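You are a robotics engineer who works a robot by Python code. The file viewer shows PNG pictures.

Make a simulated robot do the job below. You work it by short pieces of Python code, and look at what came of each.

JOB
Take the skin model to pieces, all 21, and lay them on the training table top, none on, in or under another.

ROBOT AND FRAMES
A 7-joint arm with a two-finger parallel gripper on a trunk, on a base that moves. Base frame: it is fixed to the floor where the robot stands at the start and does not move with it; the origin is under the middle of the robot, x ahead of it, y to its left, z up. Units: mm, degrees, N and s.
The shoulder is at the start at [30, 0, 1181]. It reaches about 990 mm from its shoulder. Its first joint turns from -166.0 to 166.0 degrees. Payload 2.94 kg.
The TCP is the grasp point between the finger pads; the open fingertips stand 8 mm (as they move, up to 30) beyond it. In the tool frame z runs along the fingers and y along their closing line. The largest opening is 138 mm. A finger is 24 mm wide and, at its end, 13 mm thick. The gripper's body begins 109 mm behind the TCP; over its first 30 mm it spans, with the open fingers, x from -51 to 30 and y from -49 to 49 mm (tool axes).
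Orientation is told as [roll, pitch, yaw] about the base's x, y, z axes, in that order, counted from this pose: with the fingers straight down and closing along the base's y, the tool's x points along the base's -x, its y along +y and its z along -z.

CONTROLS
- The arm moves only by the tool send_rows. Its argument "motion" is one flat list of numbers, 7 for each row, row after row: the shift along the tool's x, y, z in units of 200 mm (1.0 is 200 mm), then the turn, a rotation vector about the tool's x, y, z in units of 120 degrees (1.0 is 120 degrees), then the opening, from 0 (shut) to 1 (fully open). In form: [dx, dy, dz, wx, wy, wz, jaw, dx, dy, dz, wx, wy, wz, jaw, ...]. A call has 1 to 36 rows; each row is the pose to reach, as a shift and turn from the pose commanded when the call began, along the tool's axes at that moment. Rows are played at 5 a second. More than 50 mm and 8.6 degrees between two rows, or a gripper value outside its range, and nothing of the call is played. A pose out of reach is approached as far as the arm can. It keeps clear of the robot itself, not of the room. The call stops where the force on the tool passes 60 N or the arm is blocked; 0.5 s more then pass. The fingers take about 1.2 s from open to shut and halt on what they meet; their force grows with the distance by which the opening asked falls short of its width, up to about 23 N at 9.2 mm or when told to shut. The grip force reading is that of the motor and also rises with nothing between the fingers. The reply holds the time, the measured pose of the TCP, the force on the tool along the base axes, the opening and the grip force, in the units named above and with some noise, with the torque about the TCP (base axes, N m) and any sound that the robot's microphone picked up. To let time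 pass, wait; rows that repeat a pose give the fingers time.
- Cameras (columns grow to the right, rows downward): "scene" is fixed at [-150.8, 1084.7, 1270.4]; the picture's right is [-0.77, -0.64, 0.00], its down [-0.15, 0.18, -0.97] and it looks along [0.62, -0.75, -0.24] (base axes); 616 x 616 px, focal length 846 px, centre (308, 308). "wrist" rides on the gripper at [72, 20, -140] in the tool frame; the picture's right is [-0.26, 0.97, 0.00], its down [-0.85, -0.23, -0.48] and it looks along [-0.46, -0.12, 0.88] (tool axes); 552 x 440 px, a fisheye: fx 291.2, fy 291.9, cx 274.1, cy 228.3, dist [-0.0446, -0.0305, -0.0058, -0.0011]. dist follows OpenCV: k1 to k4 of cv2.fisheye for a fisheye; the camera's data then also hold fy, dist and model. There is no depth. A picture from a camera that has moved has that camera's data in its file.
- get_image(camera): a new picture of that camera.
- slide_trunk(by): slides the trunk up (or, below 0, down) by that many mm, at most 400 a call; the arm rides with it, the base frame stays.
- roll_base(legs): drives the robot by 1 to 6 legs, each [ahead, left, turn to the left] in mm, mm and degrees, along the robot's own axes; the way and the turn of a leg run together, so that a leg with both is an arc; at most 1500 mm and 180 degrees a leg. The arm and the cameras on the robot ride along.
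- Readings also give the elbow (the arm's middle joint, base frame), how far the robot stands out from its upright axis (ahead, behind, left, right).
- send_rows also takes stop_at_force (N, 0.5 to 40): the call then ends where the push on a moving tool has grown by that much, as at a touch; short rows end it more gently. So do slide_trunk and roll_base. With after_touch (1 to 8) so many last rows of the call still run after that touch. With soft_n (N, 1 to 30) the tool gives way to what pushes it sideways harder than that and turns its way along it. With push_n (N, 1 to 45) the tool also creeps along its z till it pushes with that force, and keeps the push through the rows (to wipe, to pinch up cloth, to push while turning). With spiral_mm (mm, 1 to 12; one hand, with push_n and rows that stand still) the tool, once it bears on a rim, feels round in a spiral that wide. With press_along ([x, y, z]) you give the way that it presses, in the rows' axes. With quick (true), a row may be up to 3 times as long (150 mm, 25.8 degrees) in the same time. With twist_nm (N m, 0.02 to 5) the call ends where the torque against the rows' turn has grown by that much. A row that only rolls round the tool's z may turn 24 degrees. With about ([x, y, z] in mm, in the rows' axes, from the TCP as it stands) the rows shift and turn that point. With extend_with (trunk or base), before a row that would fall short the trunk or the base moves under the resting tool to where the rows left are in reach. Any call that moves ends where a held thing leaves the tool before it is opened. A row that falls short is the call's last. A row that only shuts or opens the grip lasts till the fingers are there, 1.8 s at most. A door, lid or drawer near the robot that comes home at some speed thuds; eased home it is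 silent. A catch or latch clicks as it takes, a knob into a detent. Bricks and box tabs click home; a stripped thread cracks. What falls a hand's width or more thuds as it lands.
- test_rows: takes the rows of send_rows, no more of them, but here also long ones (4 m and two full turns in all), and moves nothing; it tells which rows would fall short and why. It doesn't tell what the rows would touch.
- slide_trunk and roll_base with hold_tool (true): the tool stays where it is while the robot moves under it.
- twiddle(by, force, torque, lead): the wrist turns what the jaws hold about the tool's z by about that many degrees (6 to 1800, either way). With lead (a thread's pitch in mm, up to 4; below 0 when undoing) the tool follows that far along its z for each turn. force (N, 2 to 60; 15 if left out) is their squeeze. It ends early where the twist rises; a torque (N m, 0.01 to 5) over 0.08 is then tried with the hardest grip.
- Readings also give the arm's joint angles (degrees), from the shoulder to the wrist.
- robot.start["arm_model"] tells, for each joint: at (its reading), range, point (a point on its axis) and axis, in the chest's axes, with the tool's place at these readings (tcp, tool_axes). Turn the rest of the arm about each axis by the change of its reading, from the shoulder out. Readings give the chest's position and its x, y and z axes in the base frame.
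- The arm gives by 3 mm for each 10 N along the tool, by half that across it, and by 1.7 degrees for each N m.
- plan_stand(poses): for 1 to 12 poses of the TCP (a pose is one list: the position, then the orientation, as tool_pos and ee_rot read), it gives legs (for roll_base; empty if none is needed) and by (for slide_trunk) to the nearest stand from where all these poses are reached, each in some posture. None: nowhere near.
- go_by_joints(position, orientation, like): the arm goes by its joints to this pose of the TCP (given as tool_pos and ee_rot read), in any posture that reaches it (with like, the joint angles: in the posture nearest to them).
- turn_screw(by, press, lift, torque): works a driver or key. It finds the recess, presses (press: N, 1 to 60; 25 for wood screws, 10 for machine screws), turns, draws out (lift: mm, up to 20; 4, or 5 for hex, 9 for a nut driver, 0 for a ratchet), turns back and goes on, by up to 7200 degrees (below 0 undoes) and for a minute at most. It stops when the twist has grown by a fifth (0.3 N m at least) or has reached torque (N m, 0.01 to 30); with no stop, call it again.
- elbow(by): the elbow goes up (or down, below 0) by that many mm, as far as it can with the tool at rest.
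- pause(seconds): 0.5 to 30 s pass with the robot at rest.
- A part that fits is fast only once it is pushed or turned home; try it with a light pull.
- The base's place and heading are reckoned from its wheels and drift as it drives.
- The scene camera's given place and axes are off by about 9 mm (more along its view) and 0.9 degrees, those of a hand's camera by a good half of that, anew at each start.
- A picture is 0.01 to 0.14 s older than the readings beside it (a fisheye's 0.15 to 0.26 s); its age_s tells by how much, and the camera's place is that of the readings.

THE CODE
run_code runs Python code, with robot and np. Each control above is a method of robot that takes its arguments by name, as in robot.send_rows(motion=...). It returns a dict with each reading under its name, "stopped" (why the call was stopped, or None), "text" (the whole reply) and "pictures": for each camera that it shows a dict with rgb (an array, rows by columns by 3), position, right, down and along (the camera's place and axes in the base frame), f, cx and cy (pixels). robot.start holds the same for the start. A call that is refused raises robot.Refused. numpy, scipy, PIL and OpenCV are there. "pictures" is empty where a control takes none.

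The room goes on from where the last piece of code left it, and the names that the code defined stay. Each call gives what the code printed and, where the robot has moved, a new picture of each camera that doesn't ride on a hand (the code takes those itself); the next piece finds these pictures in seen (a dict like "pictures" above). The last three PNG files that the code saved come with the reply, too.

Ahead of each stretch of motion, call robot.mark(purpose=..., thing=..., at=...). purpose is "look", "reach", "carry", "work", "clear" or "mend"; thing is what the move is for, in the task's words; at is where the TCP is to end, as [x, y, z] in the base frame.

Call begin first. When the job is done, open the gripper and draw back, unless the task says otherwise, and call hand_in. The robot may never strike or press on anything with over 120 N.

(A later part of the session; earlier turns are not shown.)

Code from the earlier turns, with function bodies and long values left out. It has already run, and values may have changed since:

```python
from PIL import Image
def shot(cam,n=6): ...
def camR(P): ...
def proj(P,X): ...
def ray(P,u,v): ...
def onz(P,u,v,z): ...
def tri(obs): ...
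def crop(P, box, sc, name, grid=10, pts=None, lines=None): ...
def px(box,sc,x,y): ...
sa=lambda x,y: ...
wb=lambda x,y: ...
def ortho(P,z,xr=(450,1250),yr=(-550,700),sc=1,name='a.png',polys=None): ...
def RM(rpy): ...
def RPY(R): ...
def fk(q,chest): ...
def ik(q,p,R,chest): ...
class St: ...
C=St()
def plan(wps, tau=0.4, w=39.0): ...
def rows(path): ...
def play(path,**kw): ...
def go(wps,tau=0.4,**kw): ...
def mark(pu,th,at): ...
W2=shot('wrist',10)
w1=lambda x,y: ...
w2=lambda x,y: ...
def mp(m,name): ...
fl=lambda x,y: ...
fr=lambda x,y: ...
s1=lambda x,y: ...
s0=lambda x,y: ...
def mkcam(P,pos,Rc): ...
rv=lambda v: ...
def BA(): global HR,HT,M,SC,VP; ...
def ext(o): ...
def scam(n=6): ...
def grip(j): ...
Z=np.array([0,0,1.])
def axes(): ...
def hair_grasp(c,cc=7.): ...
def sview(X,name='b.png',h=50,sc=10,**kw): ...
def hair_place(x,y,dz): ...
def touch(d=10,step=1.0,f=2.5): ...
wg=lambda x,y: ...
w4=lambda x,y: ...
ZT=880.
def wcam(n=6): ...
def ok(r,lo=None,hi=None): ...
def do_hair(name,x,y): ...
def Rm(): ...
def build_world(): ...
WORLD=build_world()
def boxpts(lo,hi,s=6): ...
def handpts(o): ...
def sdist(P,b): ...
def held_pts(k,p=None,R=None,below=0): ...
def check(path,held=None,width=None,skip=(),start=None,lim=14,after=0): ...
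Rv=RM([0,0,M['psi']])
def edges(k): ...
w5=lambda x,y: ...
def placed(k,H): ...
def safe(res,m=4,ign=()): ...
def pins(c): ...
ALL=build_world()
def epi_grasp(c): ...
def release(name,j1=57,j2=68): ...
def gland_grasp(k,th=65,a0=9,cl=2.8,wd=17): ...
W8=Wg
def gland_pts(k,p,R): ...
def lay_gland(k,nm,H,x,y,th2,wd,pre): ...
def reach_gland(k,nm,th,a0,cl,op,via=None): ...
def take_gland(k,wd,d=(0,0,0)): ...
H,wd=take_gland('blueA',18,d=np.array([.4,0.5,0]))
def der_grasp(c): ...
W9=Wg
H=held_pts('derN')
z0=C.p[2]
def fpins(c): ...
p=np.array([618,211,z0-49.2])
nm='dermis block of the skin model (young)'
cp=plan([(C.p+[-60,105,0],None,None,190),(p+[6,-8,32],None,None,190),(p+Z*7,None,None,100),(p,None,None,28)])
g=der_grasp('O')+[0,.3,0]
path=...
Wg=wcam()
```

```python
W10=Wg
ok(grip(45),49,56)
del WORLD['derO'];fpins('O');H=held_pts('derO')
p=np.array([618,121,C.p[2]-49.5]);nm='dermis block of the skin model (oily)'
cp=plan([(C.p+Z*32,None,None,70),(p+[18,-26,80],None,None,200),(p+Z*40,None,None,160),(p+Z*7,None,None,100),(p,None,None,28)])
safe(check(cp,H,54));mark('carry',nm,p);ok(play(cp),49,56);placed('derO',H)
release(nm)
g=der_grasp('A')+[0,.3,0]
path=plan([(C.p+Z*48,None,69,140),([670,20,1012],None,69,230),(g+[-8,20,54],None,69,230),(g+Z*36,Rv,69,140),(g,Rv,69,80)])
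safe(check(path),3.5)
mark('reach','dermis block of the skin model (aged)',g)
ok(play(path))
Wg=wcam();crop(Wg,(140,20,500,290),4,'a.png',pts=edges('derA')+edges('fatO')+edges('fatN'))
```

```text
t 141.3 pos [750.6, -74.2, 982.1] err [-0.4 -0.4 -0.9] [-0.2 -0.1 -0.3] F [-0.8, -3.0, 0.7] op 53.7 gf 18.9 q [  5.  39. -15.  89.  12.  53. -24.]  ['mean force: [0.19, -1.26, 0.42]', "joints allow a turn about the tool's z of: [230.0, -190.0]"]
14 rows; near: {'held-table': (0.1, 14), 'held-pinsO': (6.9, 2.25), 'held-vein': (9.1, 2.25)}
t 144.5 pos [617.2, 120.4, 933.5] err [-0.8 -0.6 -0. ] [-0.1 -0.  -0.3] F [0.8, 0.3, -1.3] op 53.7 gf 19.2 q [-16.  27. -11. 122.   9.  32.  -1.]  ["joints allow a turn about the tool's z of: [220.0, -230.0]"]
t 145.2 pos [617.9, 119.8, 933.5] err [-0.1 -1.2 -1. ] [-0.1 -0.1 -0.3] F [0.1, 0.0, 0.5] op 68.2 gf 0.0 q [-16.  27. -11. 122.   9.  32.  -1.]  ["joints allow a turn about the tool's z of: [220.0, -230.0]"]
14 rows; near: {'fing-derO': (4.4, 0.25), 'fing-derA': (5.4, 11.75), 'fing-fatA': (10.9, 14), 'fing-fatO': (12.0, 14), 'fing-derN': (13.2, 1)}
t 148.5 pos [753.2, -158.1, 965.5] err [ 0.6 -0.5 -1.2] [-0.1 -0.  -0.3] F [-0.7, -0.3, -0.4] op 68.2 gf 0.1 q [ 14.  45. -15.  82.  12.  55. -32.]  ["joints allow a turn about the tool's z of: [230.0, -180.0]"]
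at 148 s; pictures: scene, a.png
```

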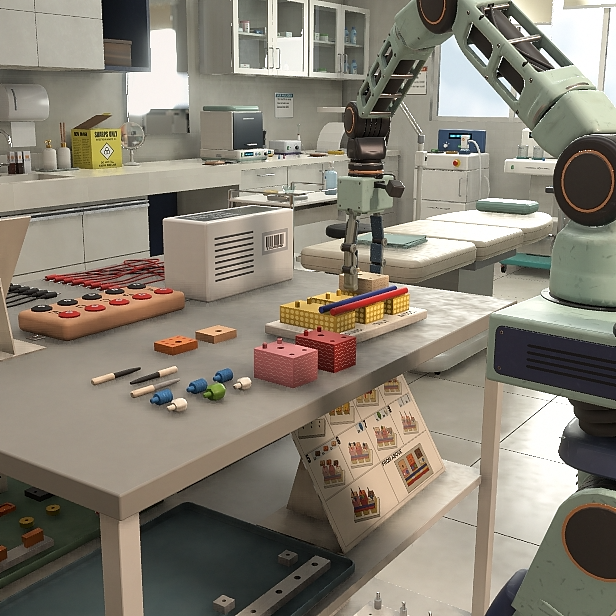

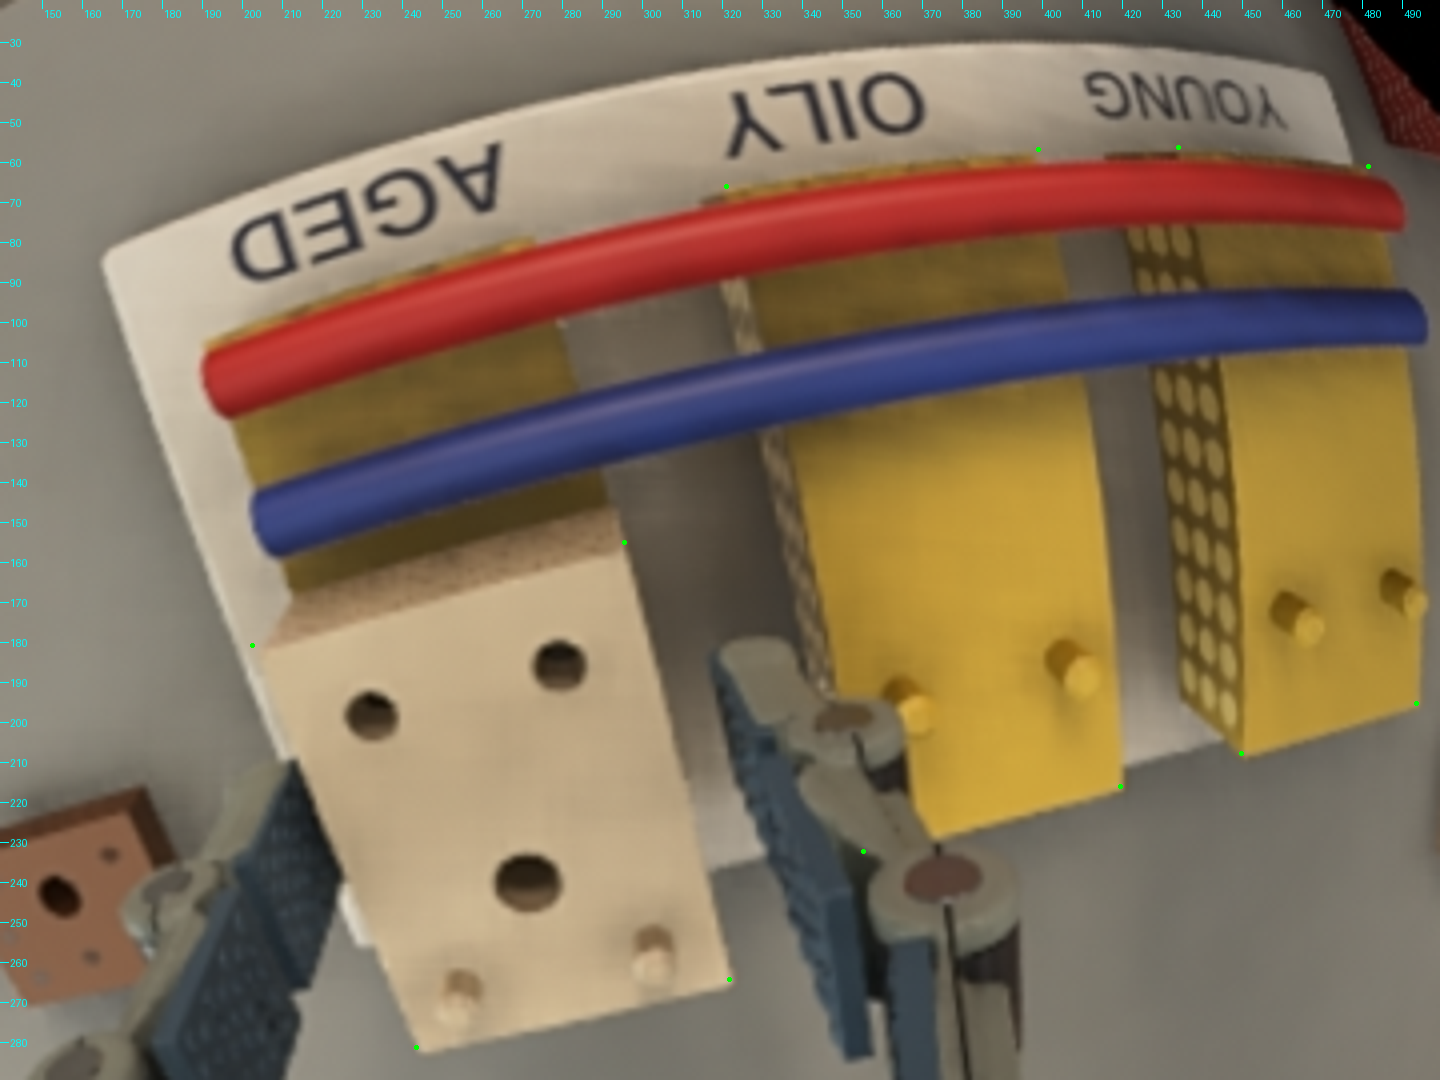

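```python
W11=Wg
ok(grip(45),49,56)
del WORLD['derA'];fpins('A');H=held_pts('derA')
p=np.array([695,-366,C.p[2]-49.5]);nm='dermis block of the skin model (aged)'
cp=plan([(C.p+Z*32,None,None,70),(C.p+[-22,-85,30],None,None,200),(p+[3,10,32],None,None,200),(p+Z*7,None,None,100),(p,None,None,28)])
safe(check(cp,H,54));mark('carry',nm,p);ok(play(cp),49,56);placed('derA',H)
release(nm)
W12=wcam();crop(W12,(0,0,552,440),2,'b.png',grid=20)
from scipy.ndimage import map_coordinates
o=mp(M,'fatO_cct')
def rod_edges(P,x,z,r,ys,sl=0):
    out=[]
    for y in ys:
        c=o+Rm()@[x+sl*y,y,z];a=Rm()[:,1];n=np.cross(a,c-P['position']);n/=np.linalg.norm(n)
        out+=[(c,n),(c,-n)]
    return out
for nm_,x in(('red',-52),('vein',-28)):
    A=[];b=[]
    for P,ys in((W9,[-20,0,20,65,80,100]),(W10,[-100,-80,-65,-20,0,20,65,80,100]),(W11,[-100,-80,-65,-20,0,20,70]),(W2,[-80,-20,0,20,70,90,100]),(W8,[-20,0,15])):
        im=P['rgb'].astype(float);ch=im/im.sum(2,keepdims=True).clip(1);f=(ch[...,0]-ch[...,1]) if nm_=='red' else ch[...,2]-ch[...,0]
        for c,n in rod_edges(P,x,5,5,ys):
            s=np.arange(2,9,.1);uv=proj(P,c+s[:,None]*n);v=map_coordinates(f,[uv[:,1],uv[:,0]],order=1)
            e=s[np.argmax(v<(v[:8].mean()+v[-8:].mean())/2)];nl=Rm().T@n;y=(Rm().T@(c-o))[1]
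            A.append([nl[0],nl[2],1,nl[0]*y/100]);b.append(e)
    s_=np.linalg.lstsq(np.array(A),np.array(b),rcond=None)[0];print(nm_,'x',x+s_[0],'z',5+s_[1],'r',s_[2],'slope',s_[3],'rms',np.std(np.array(A)@s_-b))
Sx=sview(o,h=40,sc=12,name='a.png')
```

```text
t 149.2 pos [752.9, -158.0, 966.4] err [ 0.3 -0.4 -0.3] [-0.1 -0.  -0.3] F [-0.5, -0.7, 1.1] op 53.9 gf 19.4 q [ 14.  45. -15.  82.  12.  55. -32.]  ['mean force: [-0.01, -1.0, -0.28]', "joints allow a turn about the tool's z of: [230.0, -180.0]"]
13 rows; near: {'held-table': (0.1, 13), 'fing-pinsA': (5.4, 0.5), 'held-pinsA': (6.0, 2.25), 'fing-table': (8.0, 13), 'fing-fatA': (8.8, 0.25), 'held-vein': (9.0, 2.25)}
t 152.2 pos [695.0, -365.1, 916.2] err [ 0.   0.9 -1. ] [-0.1 -0.  -0.2] F [0.0, 0.5, -1.4] op 53.9 gf 19.3 q [ 35.  60. -15.  62.  15.  60. -51.]  ["joints allow a turn about the tool's z of: [240.0, -150.0]"]
t 153.0 pos [694.5, -365.9, 918.1] err [-0.5  0.1 -0.1] [-0.1 -0.  -0.2] F [0.4, -0.2, 0.6] op 68.4 gf 0.0 q [ 35.  60. -15.  62.  15.  60. -51.]  ["joints allow a turn about the tool's z of: [240.0, -150.0]"]
red x -51.36427549207116 z 5.318531706001687 r 5.4093750000000025 slope -0.32061984545924277 rms 1.3100733603684898
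vein x -27.05424018474276 z 2.6259419701437583 r 5.501562500000006 slope 0.01252964047482769 rms 0.8163893639455604
at 153 s; pictures: scene, b.png, a.png
```

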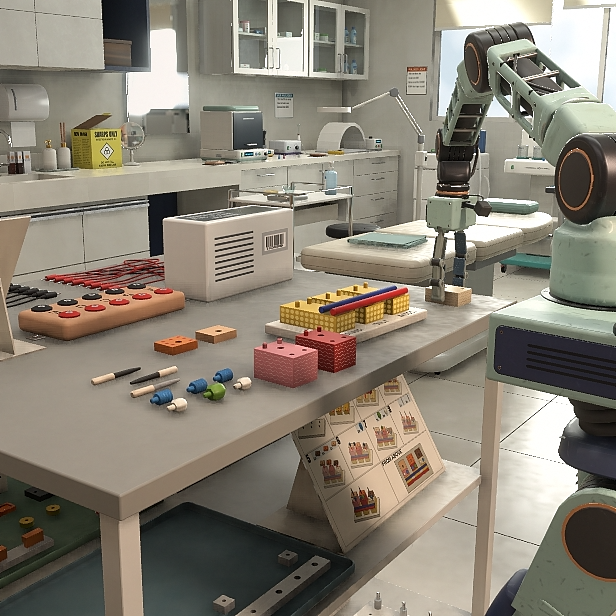

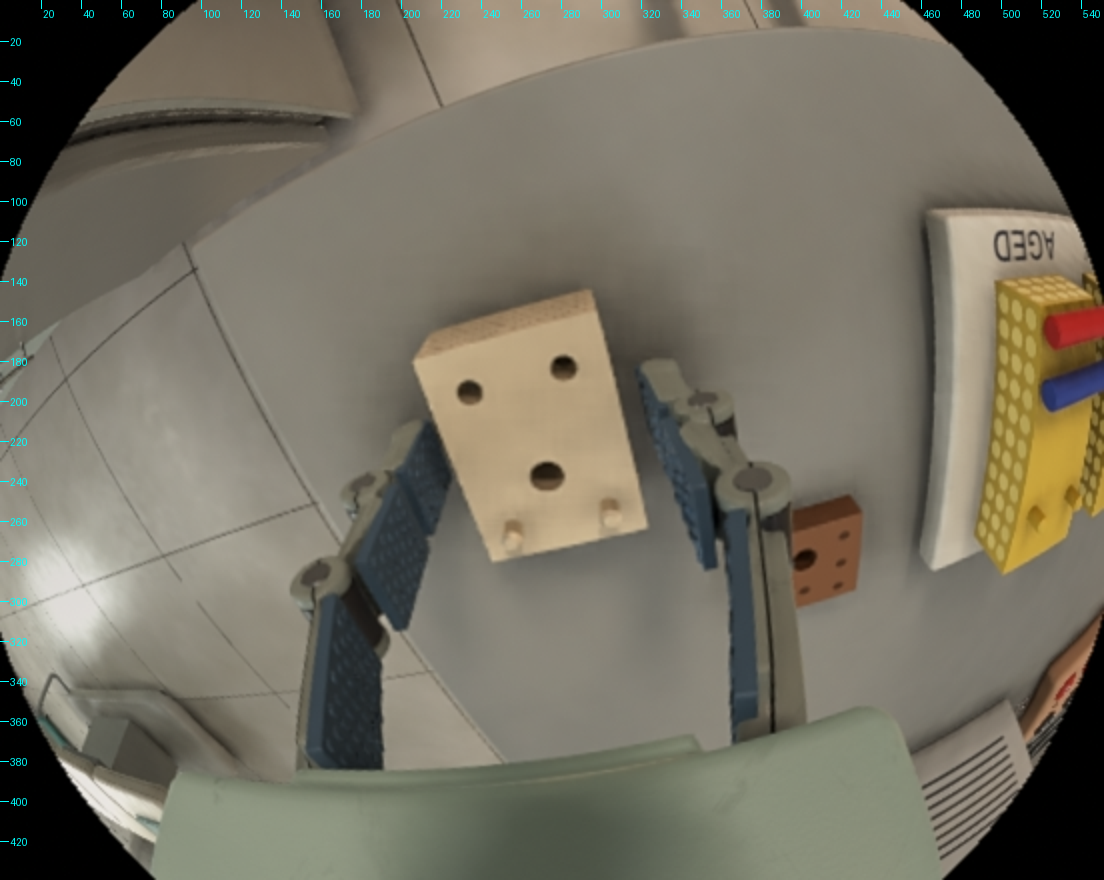

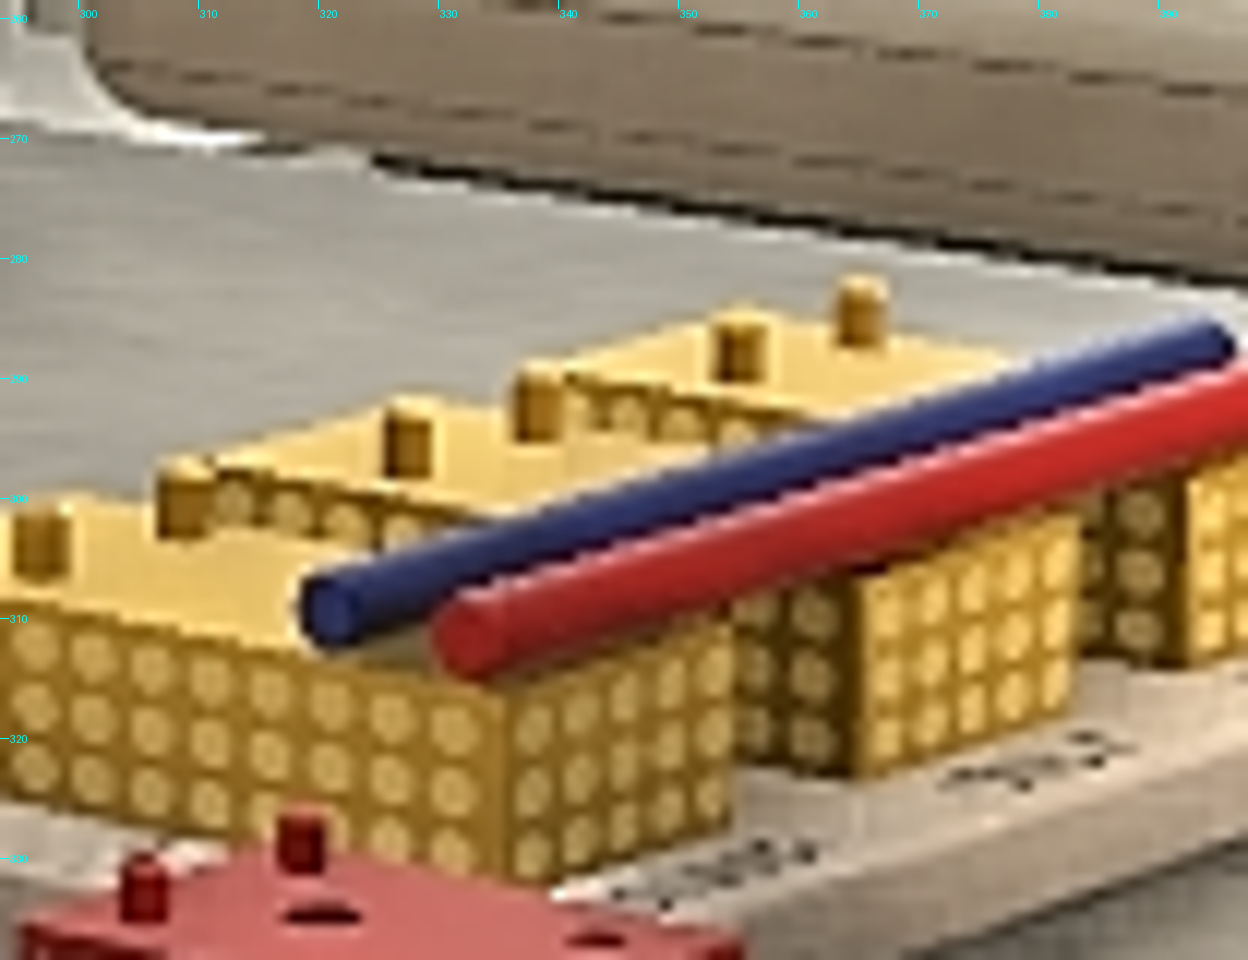

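```python
for k,x in(('red',-51.6),('vein',-27.6)): WORLD[k]=ALL[k]=(o+Rm()@[x,0,6],Rm(),np.array([6,111,6.]),'cyl')
def sdist(P,b):
    l=(P-b[0])@b[1]
    q=np.abs(l)-b[2] if len(b)==3 else np.stack([np.hypot(l[:,0],l[:,2])-b[2][0],np.abs(l[:,1])-b[2][1]],1)
    return np.linalg.norm(np.maximum(q,0),axis=1)+np.minimum(q.max(1),0)
Rr=RM([36,0,90+M['psi']]);print(Rr)
def rod_grasp(k,d=5): return ALL[k][0]+Rm()@[0,42.7,0]+Rr[:,2]*(d-ext(12))
g=rod_grasp('vein');pre=g-Rr[:,2]*27
path=plan([(C.p+Z*45,None,69,140),([712,-290,1005],RM([7,0,18]),58,220),(pre-Rr[:,2]*22+[0,-12,8],RM([35,0,87]),24,220),(pre,Rr,24,90)])
safe(check(path),3.5);print(robot.test_rows(motion=rows(path+[(g,Rr,24)]))['text'])
check([(g,Rr,24),(g,Rr,12)],start=(pre,Rr,24))
mark('reach','blue vessel of the skin model',g)
ok(play(path))
Wg=wcam();crop(Wg,(170,100,390,300),6,'a.png',pts=edges('fatO')+edges('fatN'),lines=[[ALL[k][0]+Rm()@[0,y,0] for y in range(-111,112,6)] for k in('red','vein')]+[[o+Rm()@[x,y,0] for x in range(-60,61,5)] for y in(27,57)])
Sx=sview(g,h=50,sc=8)
```

```text
[[ 0.02 -0.81 -0.59]
 [-1.   -0.02 -0.01]
 [ 0.    0.59 -0.81]]
18 rows; near: {'fing-derA': (4.1, 1.5), 'fing-fatN': (8.6, 18), 'fing-fatO': (9.2, 18), 'fing-table': (11.9, 0.25)}
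every row is in reach
2 rows; near: {'fing-vein': (-0.0, 2), 'fing-fatN': (2.1, 0.5), 'fing-red': (2.3, 1), 'fing-fatO': (3.7, 0.75), 'fing-pinsN': (11.0, 0.5), 'fing-pinsO': (11.8, 0.5)}
t 156.9 pos [728.8, -33.0, 975.5] err [-0.9  0.1 -0.9] [-0.1 -0.   0.2] F [0.7, 0.3, 0.0] op 25.2 gf 0.1 q [ 10.  65.   3.  48.  -8. 102. -98.]  ["joints allow a turn about the tool's z of: [300.0, -80.0]"]
at 157 s; pictures: scene, a.png, b.png
```

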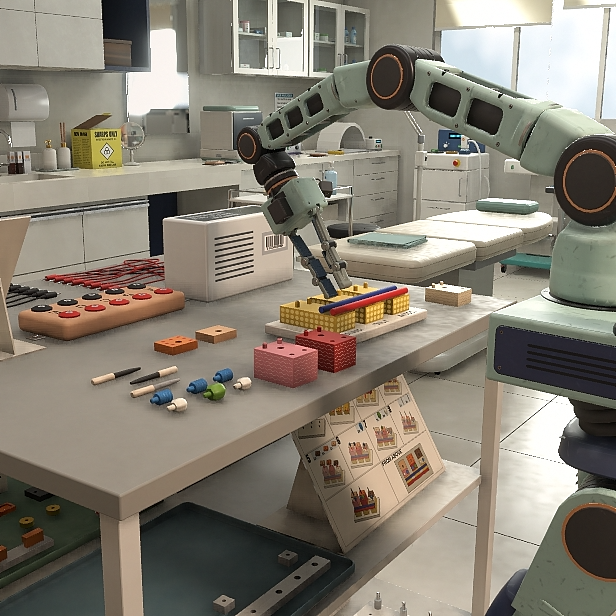

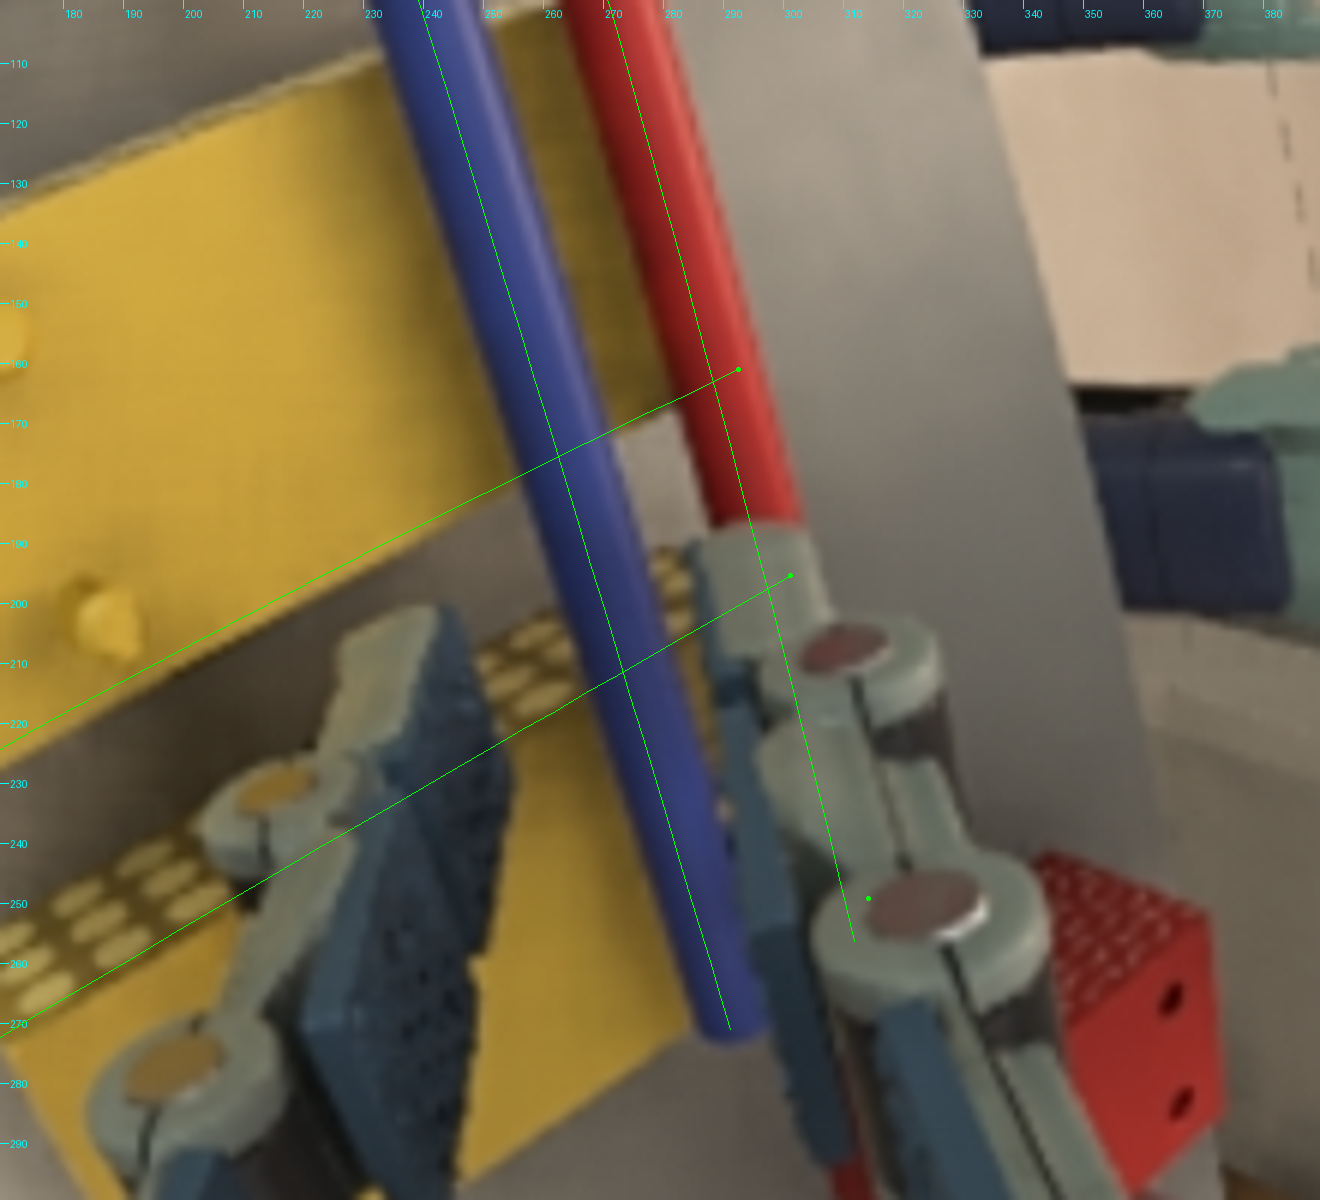

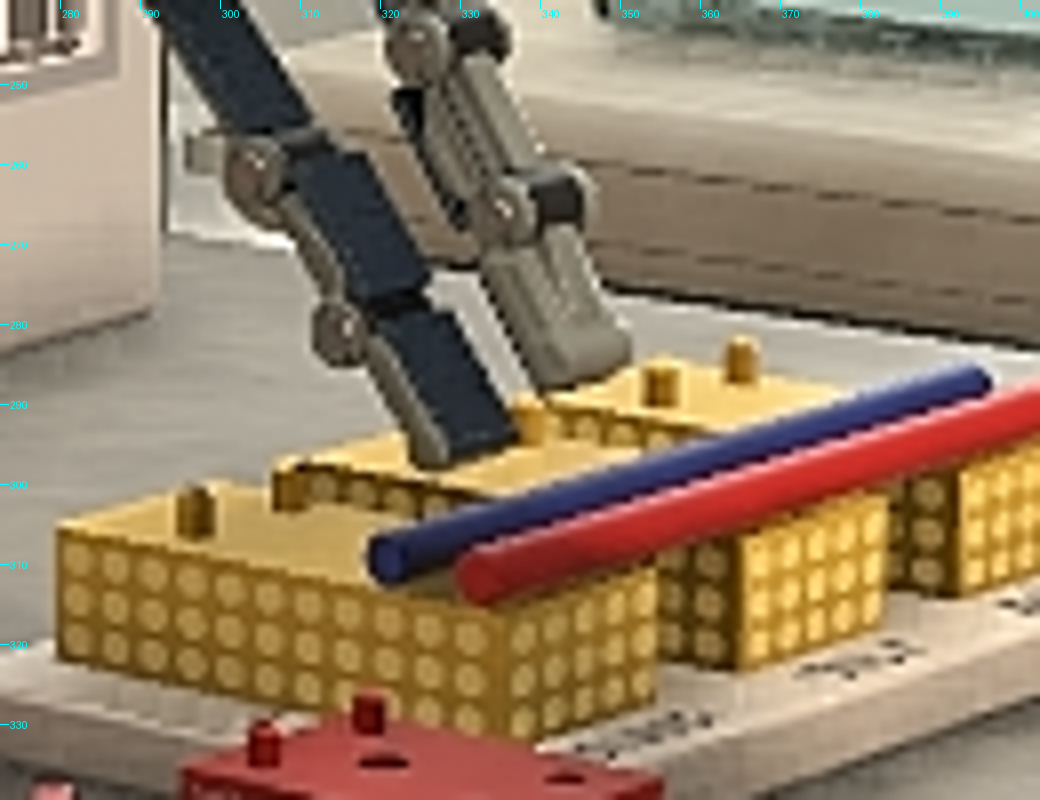

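```python
corr=np.array([0,.5,0])+Rr[:,1]*.5
g=g+corr
r=go([(g,Rr,23,45)]);ok(r);assert np.linalg.norm(r['force'])<4
ok(grip(0),9,14)
Wg=wcam();crop(Wg,(170,100,390,300),4,'a.png')
del WORLD['vein'];gp=(C.p.copy(),C.R.copy())
mark('work','blue vessel of the skin model',C.p+Z*30)
ok(go([(C.p+Z*30,None,None,40)]),9,14)
Sx=sview(o+Z*10,h=50,sc=10)
Wg=wcam();crop(Wg,(0,0,552,440),2,'c.png',grid=20)
```

```text
t 158.5 pos [713.9, -33.4, 954.7] err [ 0.5 -0.5 -0.1] [-0.   0.1  0.1] F [0.3, 0.0, -0.5] op 21.7 gf 0.1 q [  9.  63.   1.  55.  -6.  97. -98.]  ["joints allow a turn about the tool's z of: [300.0, -90.0]"]
t 159.2 pos [713.6, -33.6, 955.0] err [ 0.2 -0.7  0.2] [-0.   0.1 -0. ] F [0.2, 0.4, 1.6] op 11.8 gf 23.3 q [  9.  63.   1.  55.  -6.  97. -98.]  ['mean force: [-0.26, 0.23, 0.4]', "joints allow a turn about the tool's z of: [300.0, -90.0]"]
t 160.7 pos [713.6, -33.3, 983.1] err [ 0.2 -0.4 -1.7] [ 0. -0. -0.] F [0.2, 1.7, -0.1] op 11.8 gf 23.0 q [  9.  61.   1.  56.  -6.  99. -98.]  ["joints allow a turn about the tool's z of: [300.0, -90.0]"]
at 161 s; pictures: scene, a.png, b.png, c.png
```

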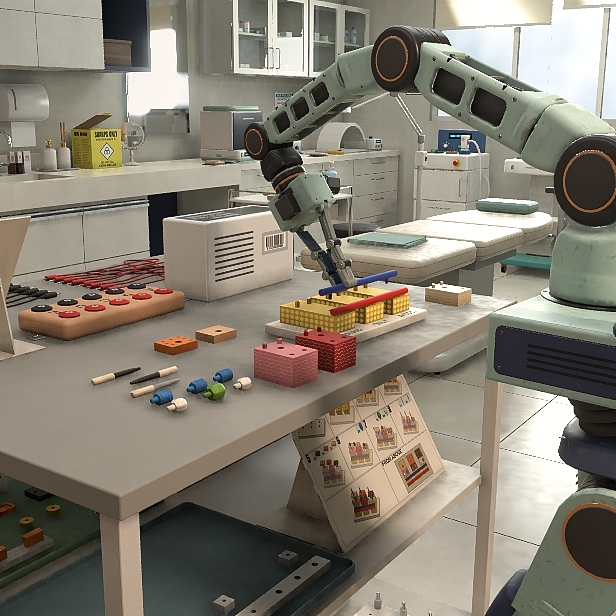

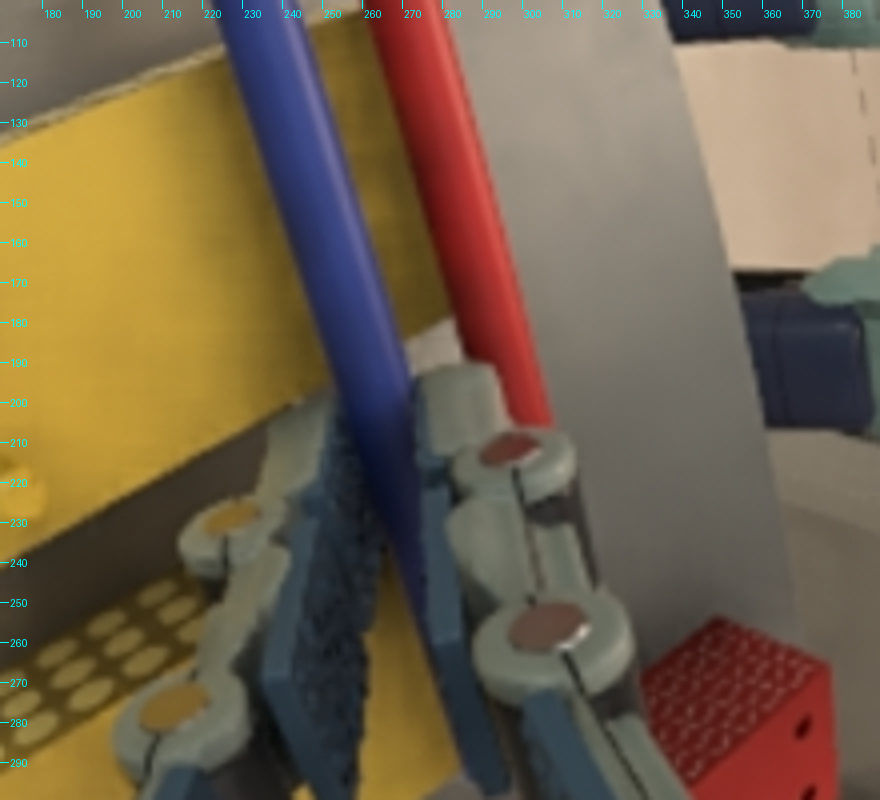

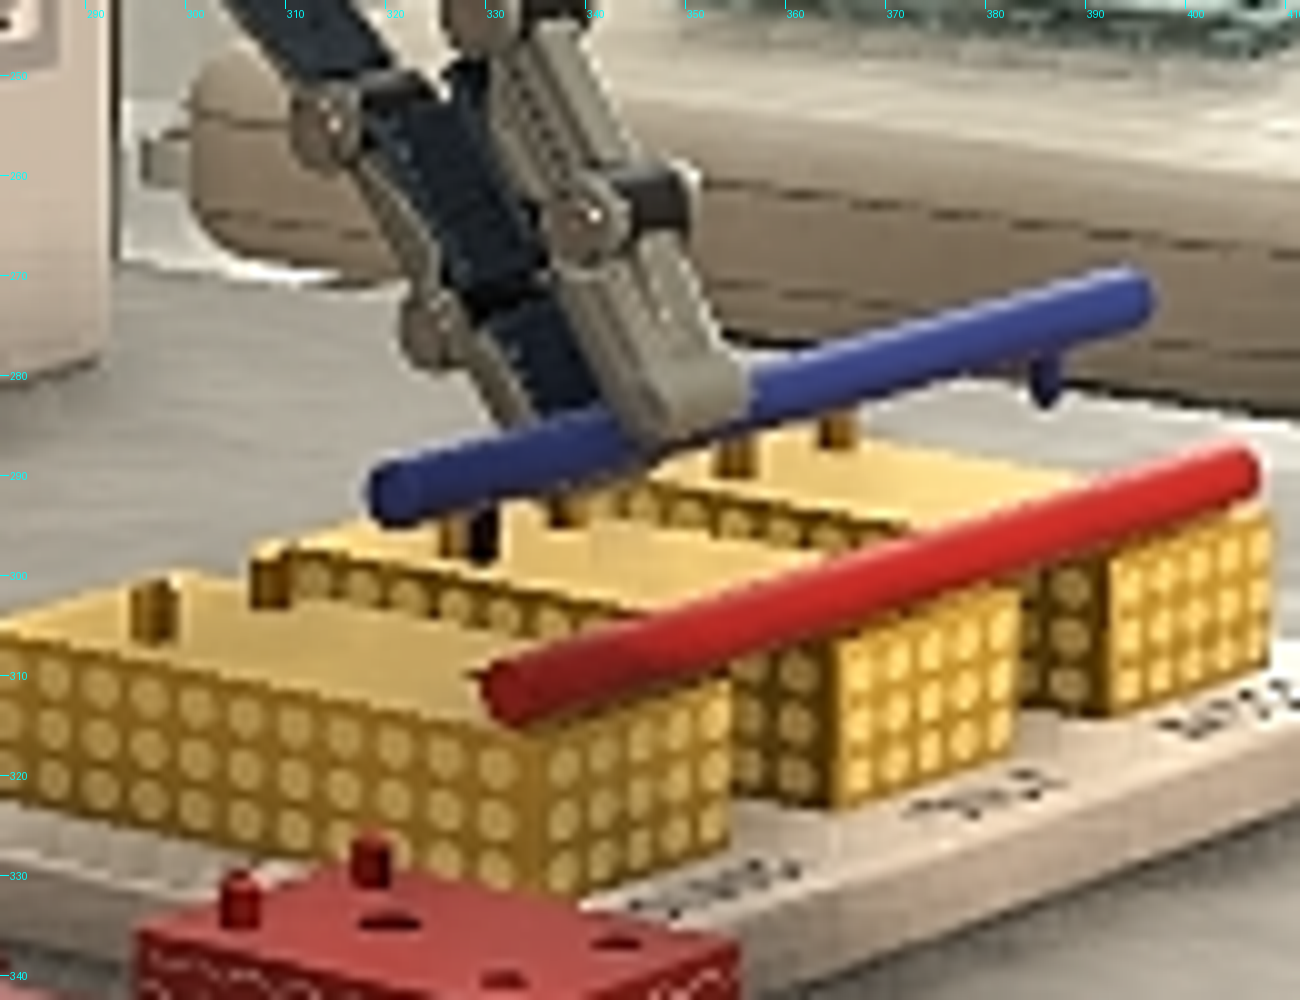

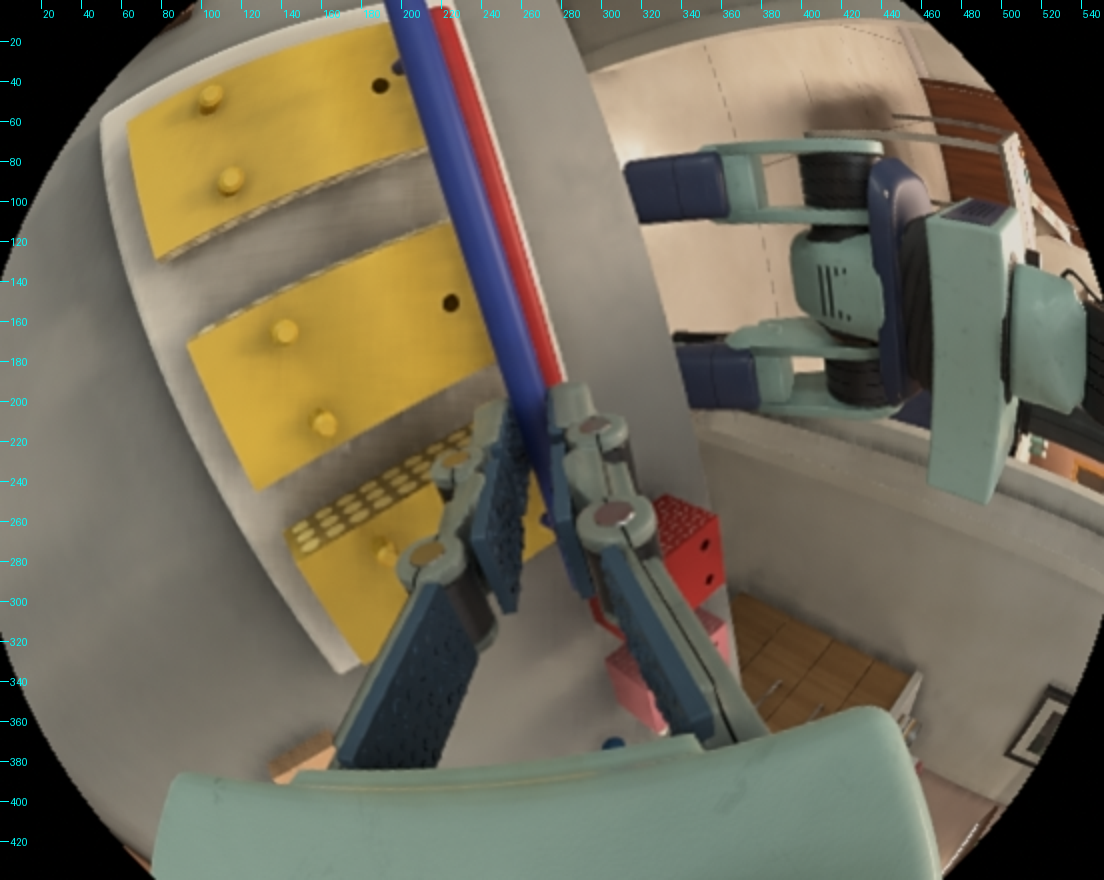

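```python
def rod_pts(k,p,R):
    a=np.linspace(0,2*np.pi,12,endpoint=False)
    L=[np.stack([6*np.cos(a),np.full(12,y),6*np.sin(a)],1) for y in np.linspace(-111,111,38)]
    L+=[np.stack([2.7*np.cos(a),y+2.7*np.sin(a),np.full(12,z)],1) for y in(-84,84) for z in(-15,-10)]
    return (np.vstack(L)@Rm().T+ALL[k][0]-p)@R
def lay_rod(k,nm,x,y,pre):
    H=rod_pts(k,*gp);R=RM([-16,0,91]);c=R@((ALL[k][0]-gp[0])@gp[1])
    p=np.array([x-c[0],y-c[1],ZT+.2-(H@R.T)[:,2].min()])
    cp=plan(pre+[(p+[-45,-4,68],RM([-4,0,91]),None,180),(p+Z*35,RM([-15,0,91]),None,150),(p+Z*7,R,None,90),(p,R,None,28)])
    safe(check(cp,H,12),2);mark('carry',nm,p);ok(play(cp),9,14);placed(k,H)
    Wa=wcam(3);crop(Wa,(130,0,370,330),2,'t1.png')
    mark('clear',nm,p+Z*2)
    ok(play([(C.p,C.R,15),(C.p+Z*.7,C.R,20),(C.p+Z*2.5,C.R,27)]))
    Wa=wcam(3);crop(Wa,(130,0,370,330),2,'t2.png')
    A=Image.new('RGB',(960,660));A.paste(Image.open('t1.png'),(0,0));A.paste(Image.open('t2.png'),(480,0));A.save('c.png')
lay_rod('vein','blue vessel of the skin model',892,-62,[])
```

```text
12 rows; near: {'held-table': (0.2, 12), 'fing-table': (1.4, 12), 'held-pinsN': (6.5, 3.25), 'held-pinsA': (6.6, 3.5), 'fing-pinsN': (12.4, 2.75)}
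t 163.4 pos [884.8, -19.4, 914.5] err [ 0.5 -0.5  0.5] [-0.1 -0.2  0.2] F [-1.2, -0.2, -0.9] op 11.8 gf 22.7 q [ 13.  52.   6.  78.  -3.  34. -98.]  ["joints allow a turn about the tool's z of: [310.0, -110.0]"]
t 164.8 pos [883.8, -19.2, 916.0] err [-0.5 -0.3 -0.5] [-0.1 -0.2  0.2] F [0.3, 0.7, 0.1] op 26.9 gf 0.1 q [ 13.  52.   6.  78.  -3.  34. -98.]  ["joints allow a turn about the tool's z of: [310.0, -110.0]"]
at 165 s; pictures: scene, t1.png, t2.png, c.png
```

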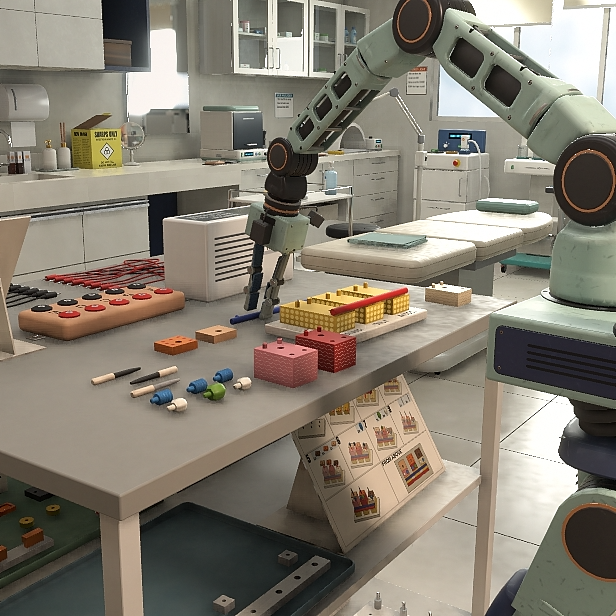

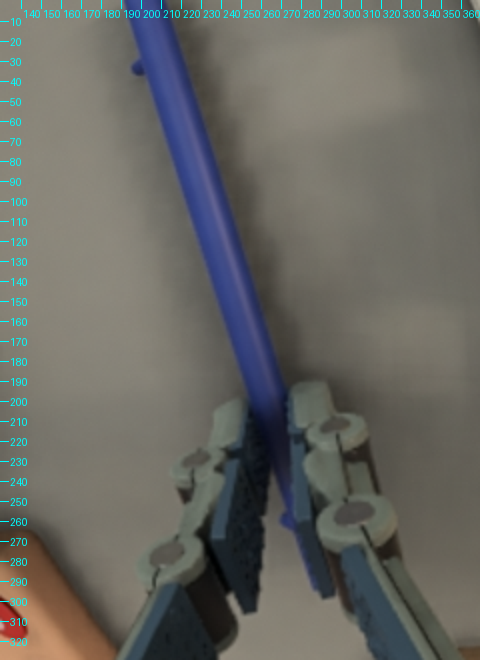

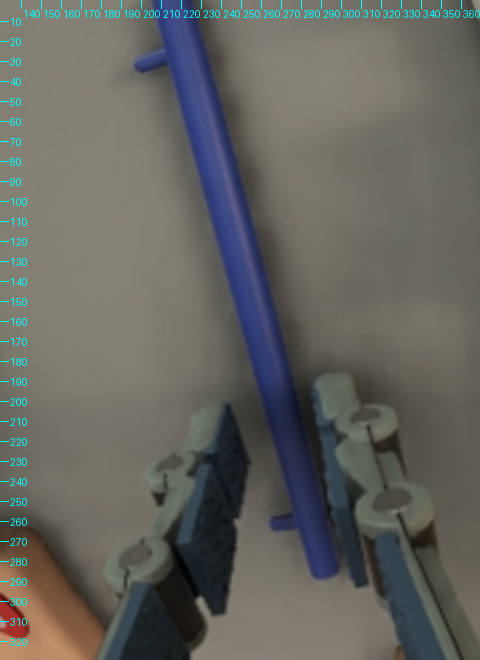

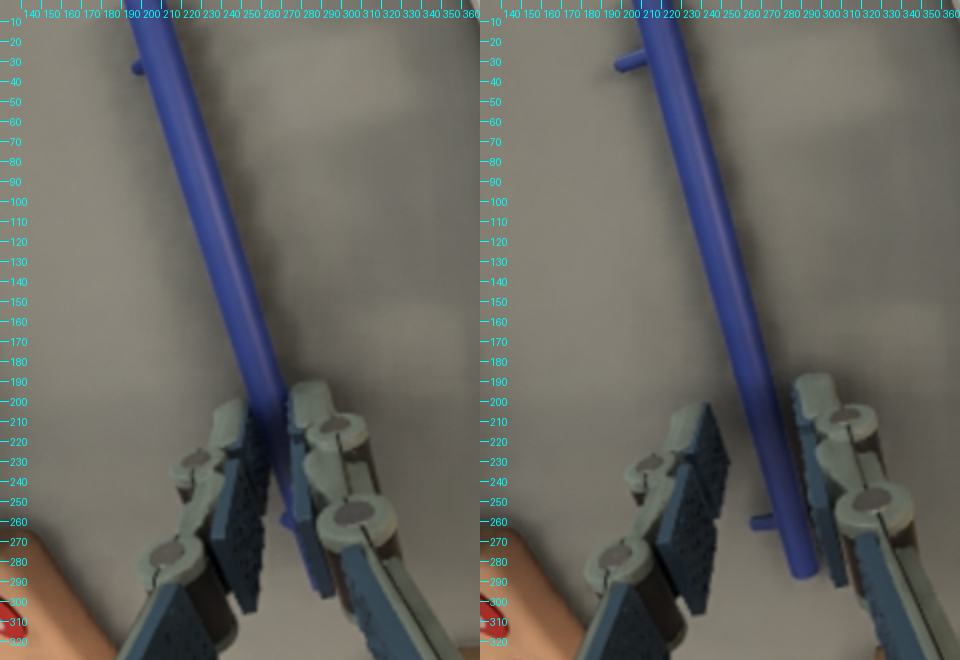

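```python
WORLD['vein']=(np.array([887.,-62,886]),Rm(),np.array([6,111,6.]),'cyl')
g=rod_grasp('red')+corr
path=plan([(C.p+[-4,0,40],None,25,120),([820,-25,1000],RM([4,0,91]),24,200),(g-Rr[:,2]*48,RM([35,0,91]),24,200),(g-Rr[:,2]*22,Rr,24,90),(g,Rr,24,55)])
safe(check(path),1.0)
mark('reach','red vessel of the skin model',g)
r=play(path);ok(r)
Wg=wcam();crop(Wg,(0,0,420,340),3,'a.png',grid=20,lines=[[ALL[k][0]+Rm()@[0,y,0] for y in range(-111,112,6)] for k in('red',)]+[[o+Rm()@[x,y,0] for x in range(-60,61,5)] for y in(27,57)])
```

```text
14 rows; near: {'fing-vein': (0.8, 0.25), 'fing-fatN': (1.6, 11.75), 'fing-table': (2.4, 0.25), 'fing-fatO': (4.2, 14), 'fing-red': (5.5, 12.5)}
Traceback (most recent call last):
  File "code44", line 5, in <module>
    safe(check(path),1.0)
    ~~~~^^^^^^^^^^^^^^^^^
  File "code24", line 5, in safe
    bad={k:v for k,v in res.items() if k[1]!='table' and k[1] not in ign and v[0]<m};assert not bad,bad
                                                                                            ^^^^^^^
AssertionError: {('fing', 'vein'): (0.8, 0.25)}
at 165 s; pictures: none, as the robot has not moved
```

```python
path=plan([(C.p+[-13,0,40],None,27,120),([815,-25,1000],RM([4,0,91]),24,200),(g-Rr[:,2]*48,RM([35,0,91]),24,200),(g-Rr[:,2]*22,Rr,24,90),(g,Rr,24,55)])
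safe(check(path),0.7)
mark('reach','red vessel of the skin model',g)
r=play(path);ok(r)
Wg=wcam();crop(Wg,(0,0,420,340),3,'a.png',grid=20,lines=[[ALL[k][0]+Rm()@[0,y,0] for y in range(-111,112,6)] for k in('red',)]+[[o+Rm()@[x,y,0] for x in range(-60,61,5)] for y in(27,57)])
```

```text
14 rows; near: {'fing-vein': (1.2, 0.25), 'fing-fatN': (1.6, 11.75), 'fing-table': (2.3, 0.25), 'fing-fatO': (4.2, 14), 'fing-red': (5.5, 12.5)}
t 168.0 pos [690.9, -34.0, 955.1] err [ 1.5 -0.6  0.3] [ 0.  -0.1 -0. ] F [0.3, 1.2, 0.1] op 23.7 gf 0.0 q [ 10.  59.   1.  65.  -7.  92. -98.]  ["joints allow a turn about the tool's z of: [310.0, -90.0]"]
at 168 s; pictures: scene, a.png
```

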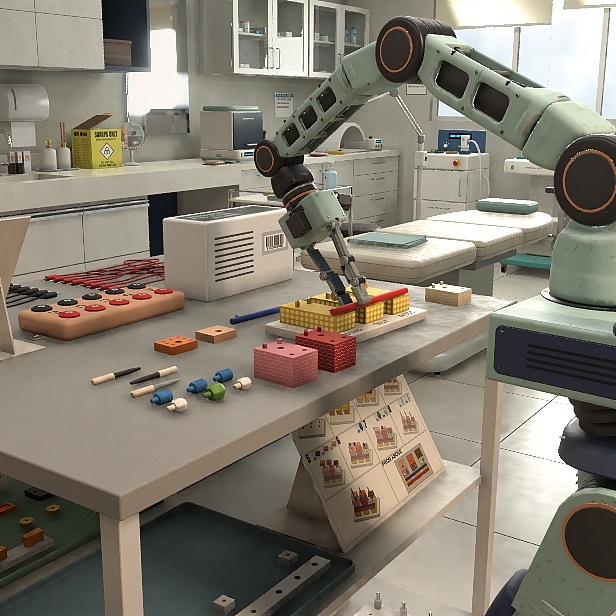

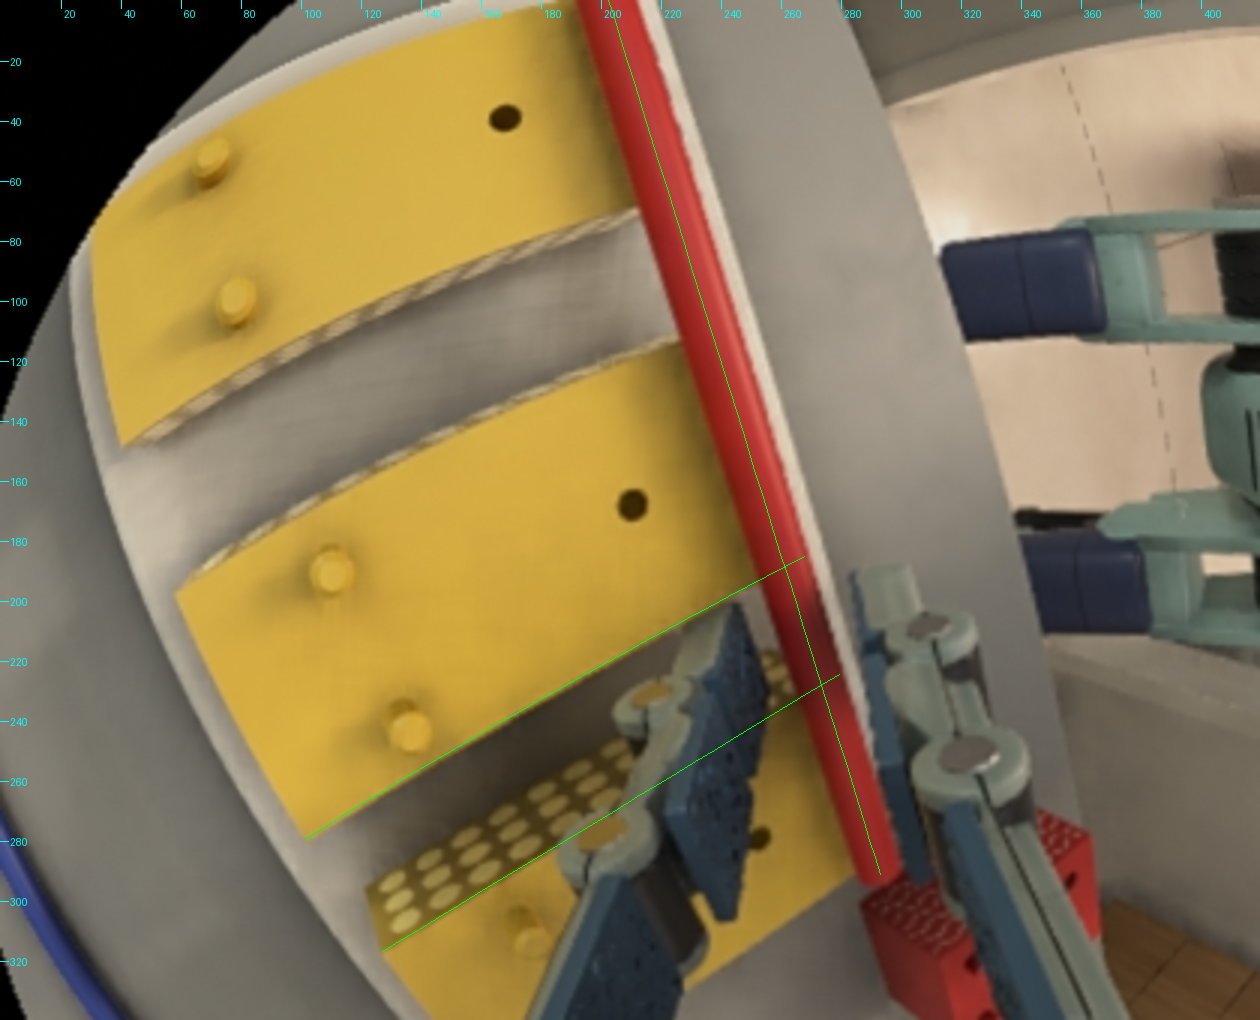

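```python
ok(grip(0),9,14)
del WORLD['red'];gp=(C.p.copy(),C.R.copy())
lay_rod('red','red vessel of the skin model',846,-62,[(C.p+Z*28,None,None,55),(C.p+[22,2,38],RM([30,0,91]),None,140)])
WORLD['red']=(np.array([842.,-62,886]),Rm(),np.array([6,111,6.]),'cyl')
def fat_grasp(c): return mp(M,'fat%s_cct'%c)+Z*(-20+ext(54))+[0.5,1.3,0]
g=fat_grasp('N')
path=plan([(C.p+[-13,0,42],None,27,120),([812,-16,1002],RM([-12,0,76]),36,160),(g+[6,-2,56],RM([0,0,5]),69,200),(g+Z*34,Rv,69,130),(g,Rv,69,80)])
safe(check(path),4,ign=('red',))
mark('reach','fat block of the skin model (young)',g)
ok(play(path))
Wg=wcam();crop(Wg,(0,0,552,440),2,'a.png',grid=20,pts=edges('fatO')+edges('fatN'))
```

```text
t 168.8 pos [690.9, -34.0, 955.1] err [ 1.5 -0.6  0.3] [ 0.  -0.1 -0. ] F [-0.3, 1.0, -0.4] op 11.7 gf 22.3 q [ 10.  59.   1.  65.  -7.  92. -98.]  ['mean force: [0.05, -0.24, 0.13]', "joints allow a turn about the tool's z of: [310.0, -90.0]"]
15 rows; near: {'held-table': (0.2, 15), 'fing-table': (1.4, 15), 'fing-fatN': (1.6, 0.25), 'fing-fatO': (4.2, 1.75), 'held-pinsA': (8.5, 7.5), 'held-pinsN': (8.5, 7.5), 'held-fatN': (12.0, 3), 'held-fatA': (12.0, 3), 'fing-pinsN': (12.4, 8.75), 'fing-board': (13.0, 15)}
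Traceback (most recent call last):
  File "code46", line 4, in <module>
    lay_rod('red','red vessel of the skin model',846,-62,[(C.p+Z*28,None,None,55),(C.p+[22,2,38],RM([30,0,91]),None,140)])
    ~~~~~~~^^^^^^^^^^^^^^^^^^^^^^^^^^^^^^^^^^^^^^^^^^^^^^^^^^^^^^^^^^^^^^^^^^^^^^^^^^^^^^^^^^^^^^^^^^^^^^^^^^^^^^^^^^^^^^^
  File "code43", line 11, in lay_rod
    safe(check(cp,H,12),2);mark('carry',nm,p);ok(play(cp),9,14);placed(k,H)
    ~~~~^^^^^^^^^^^^^^^^^^
  File "code24", line 5, in safe
    bad={k:v for k,v in res.items() if k[1]!='table' and k[1] not in ign and v[0]<m};assert not bad,bad
                                                                                            ^^^^^^^
AssertionError: {('fing', 'fatN'): (1.6, 0.25)}
at 169 s; pictures: scene
```

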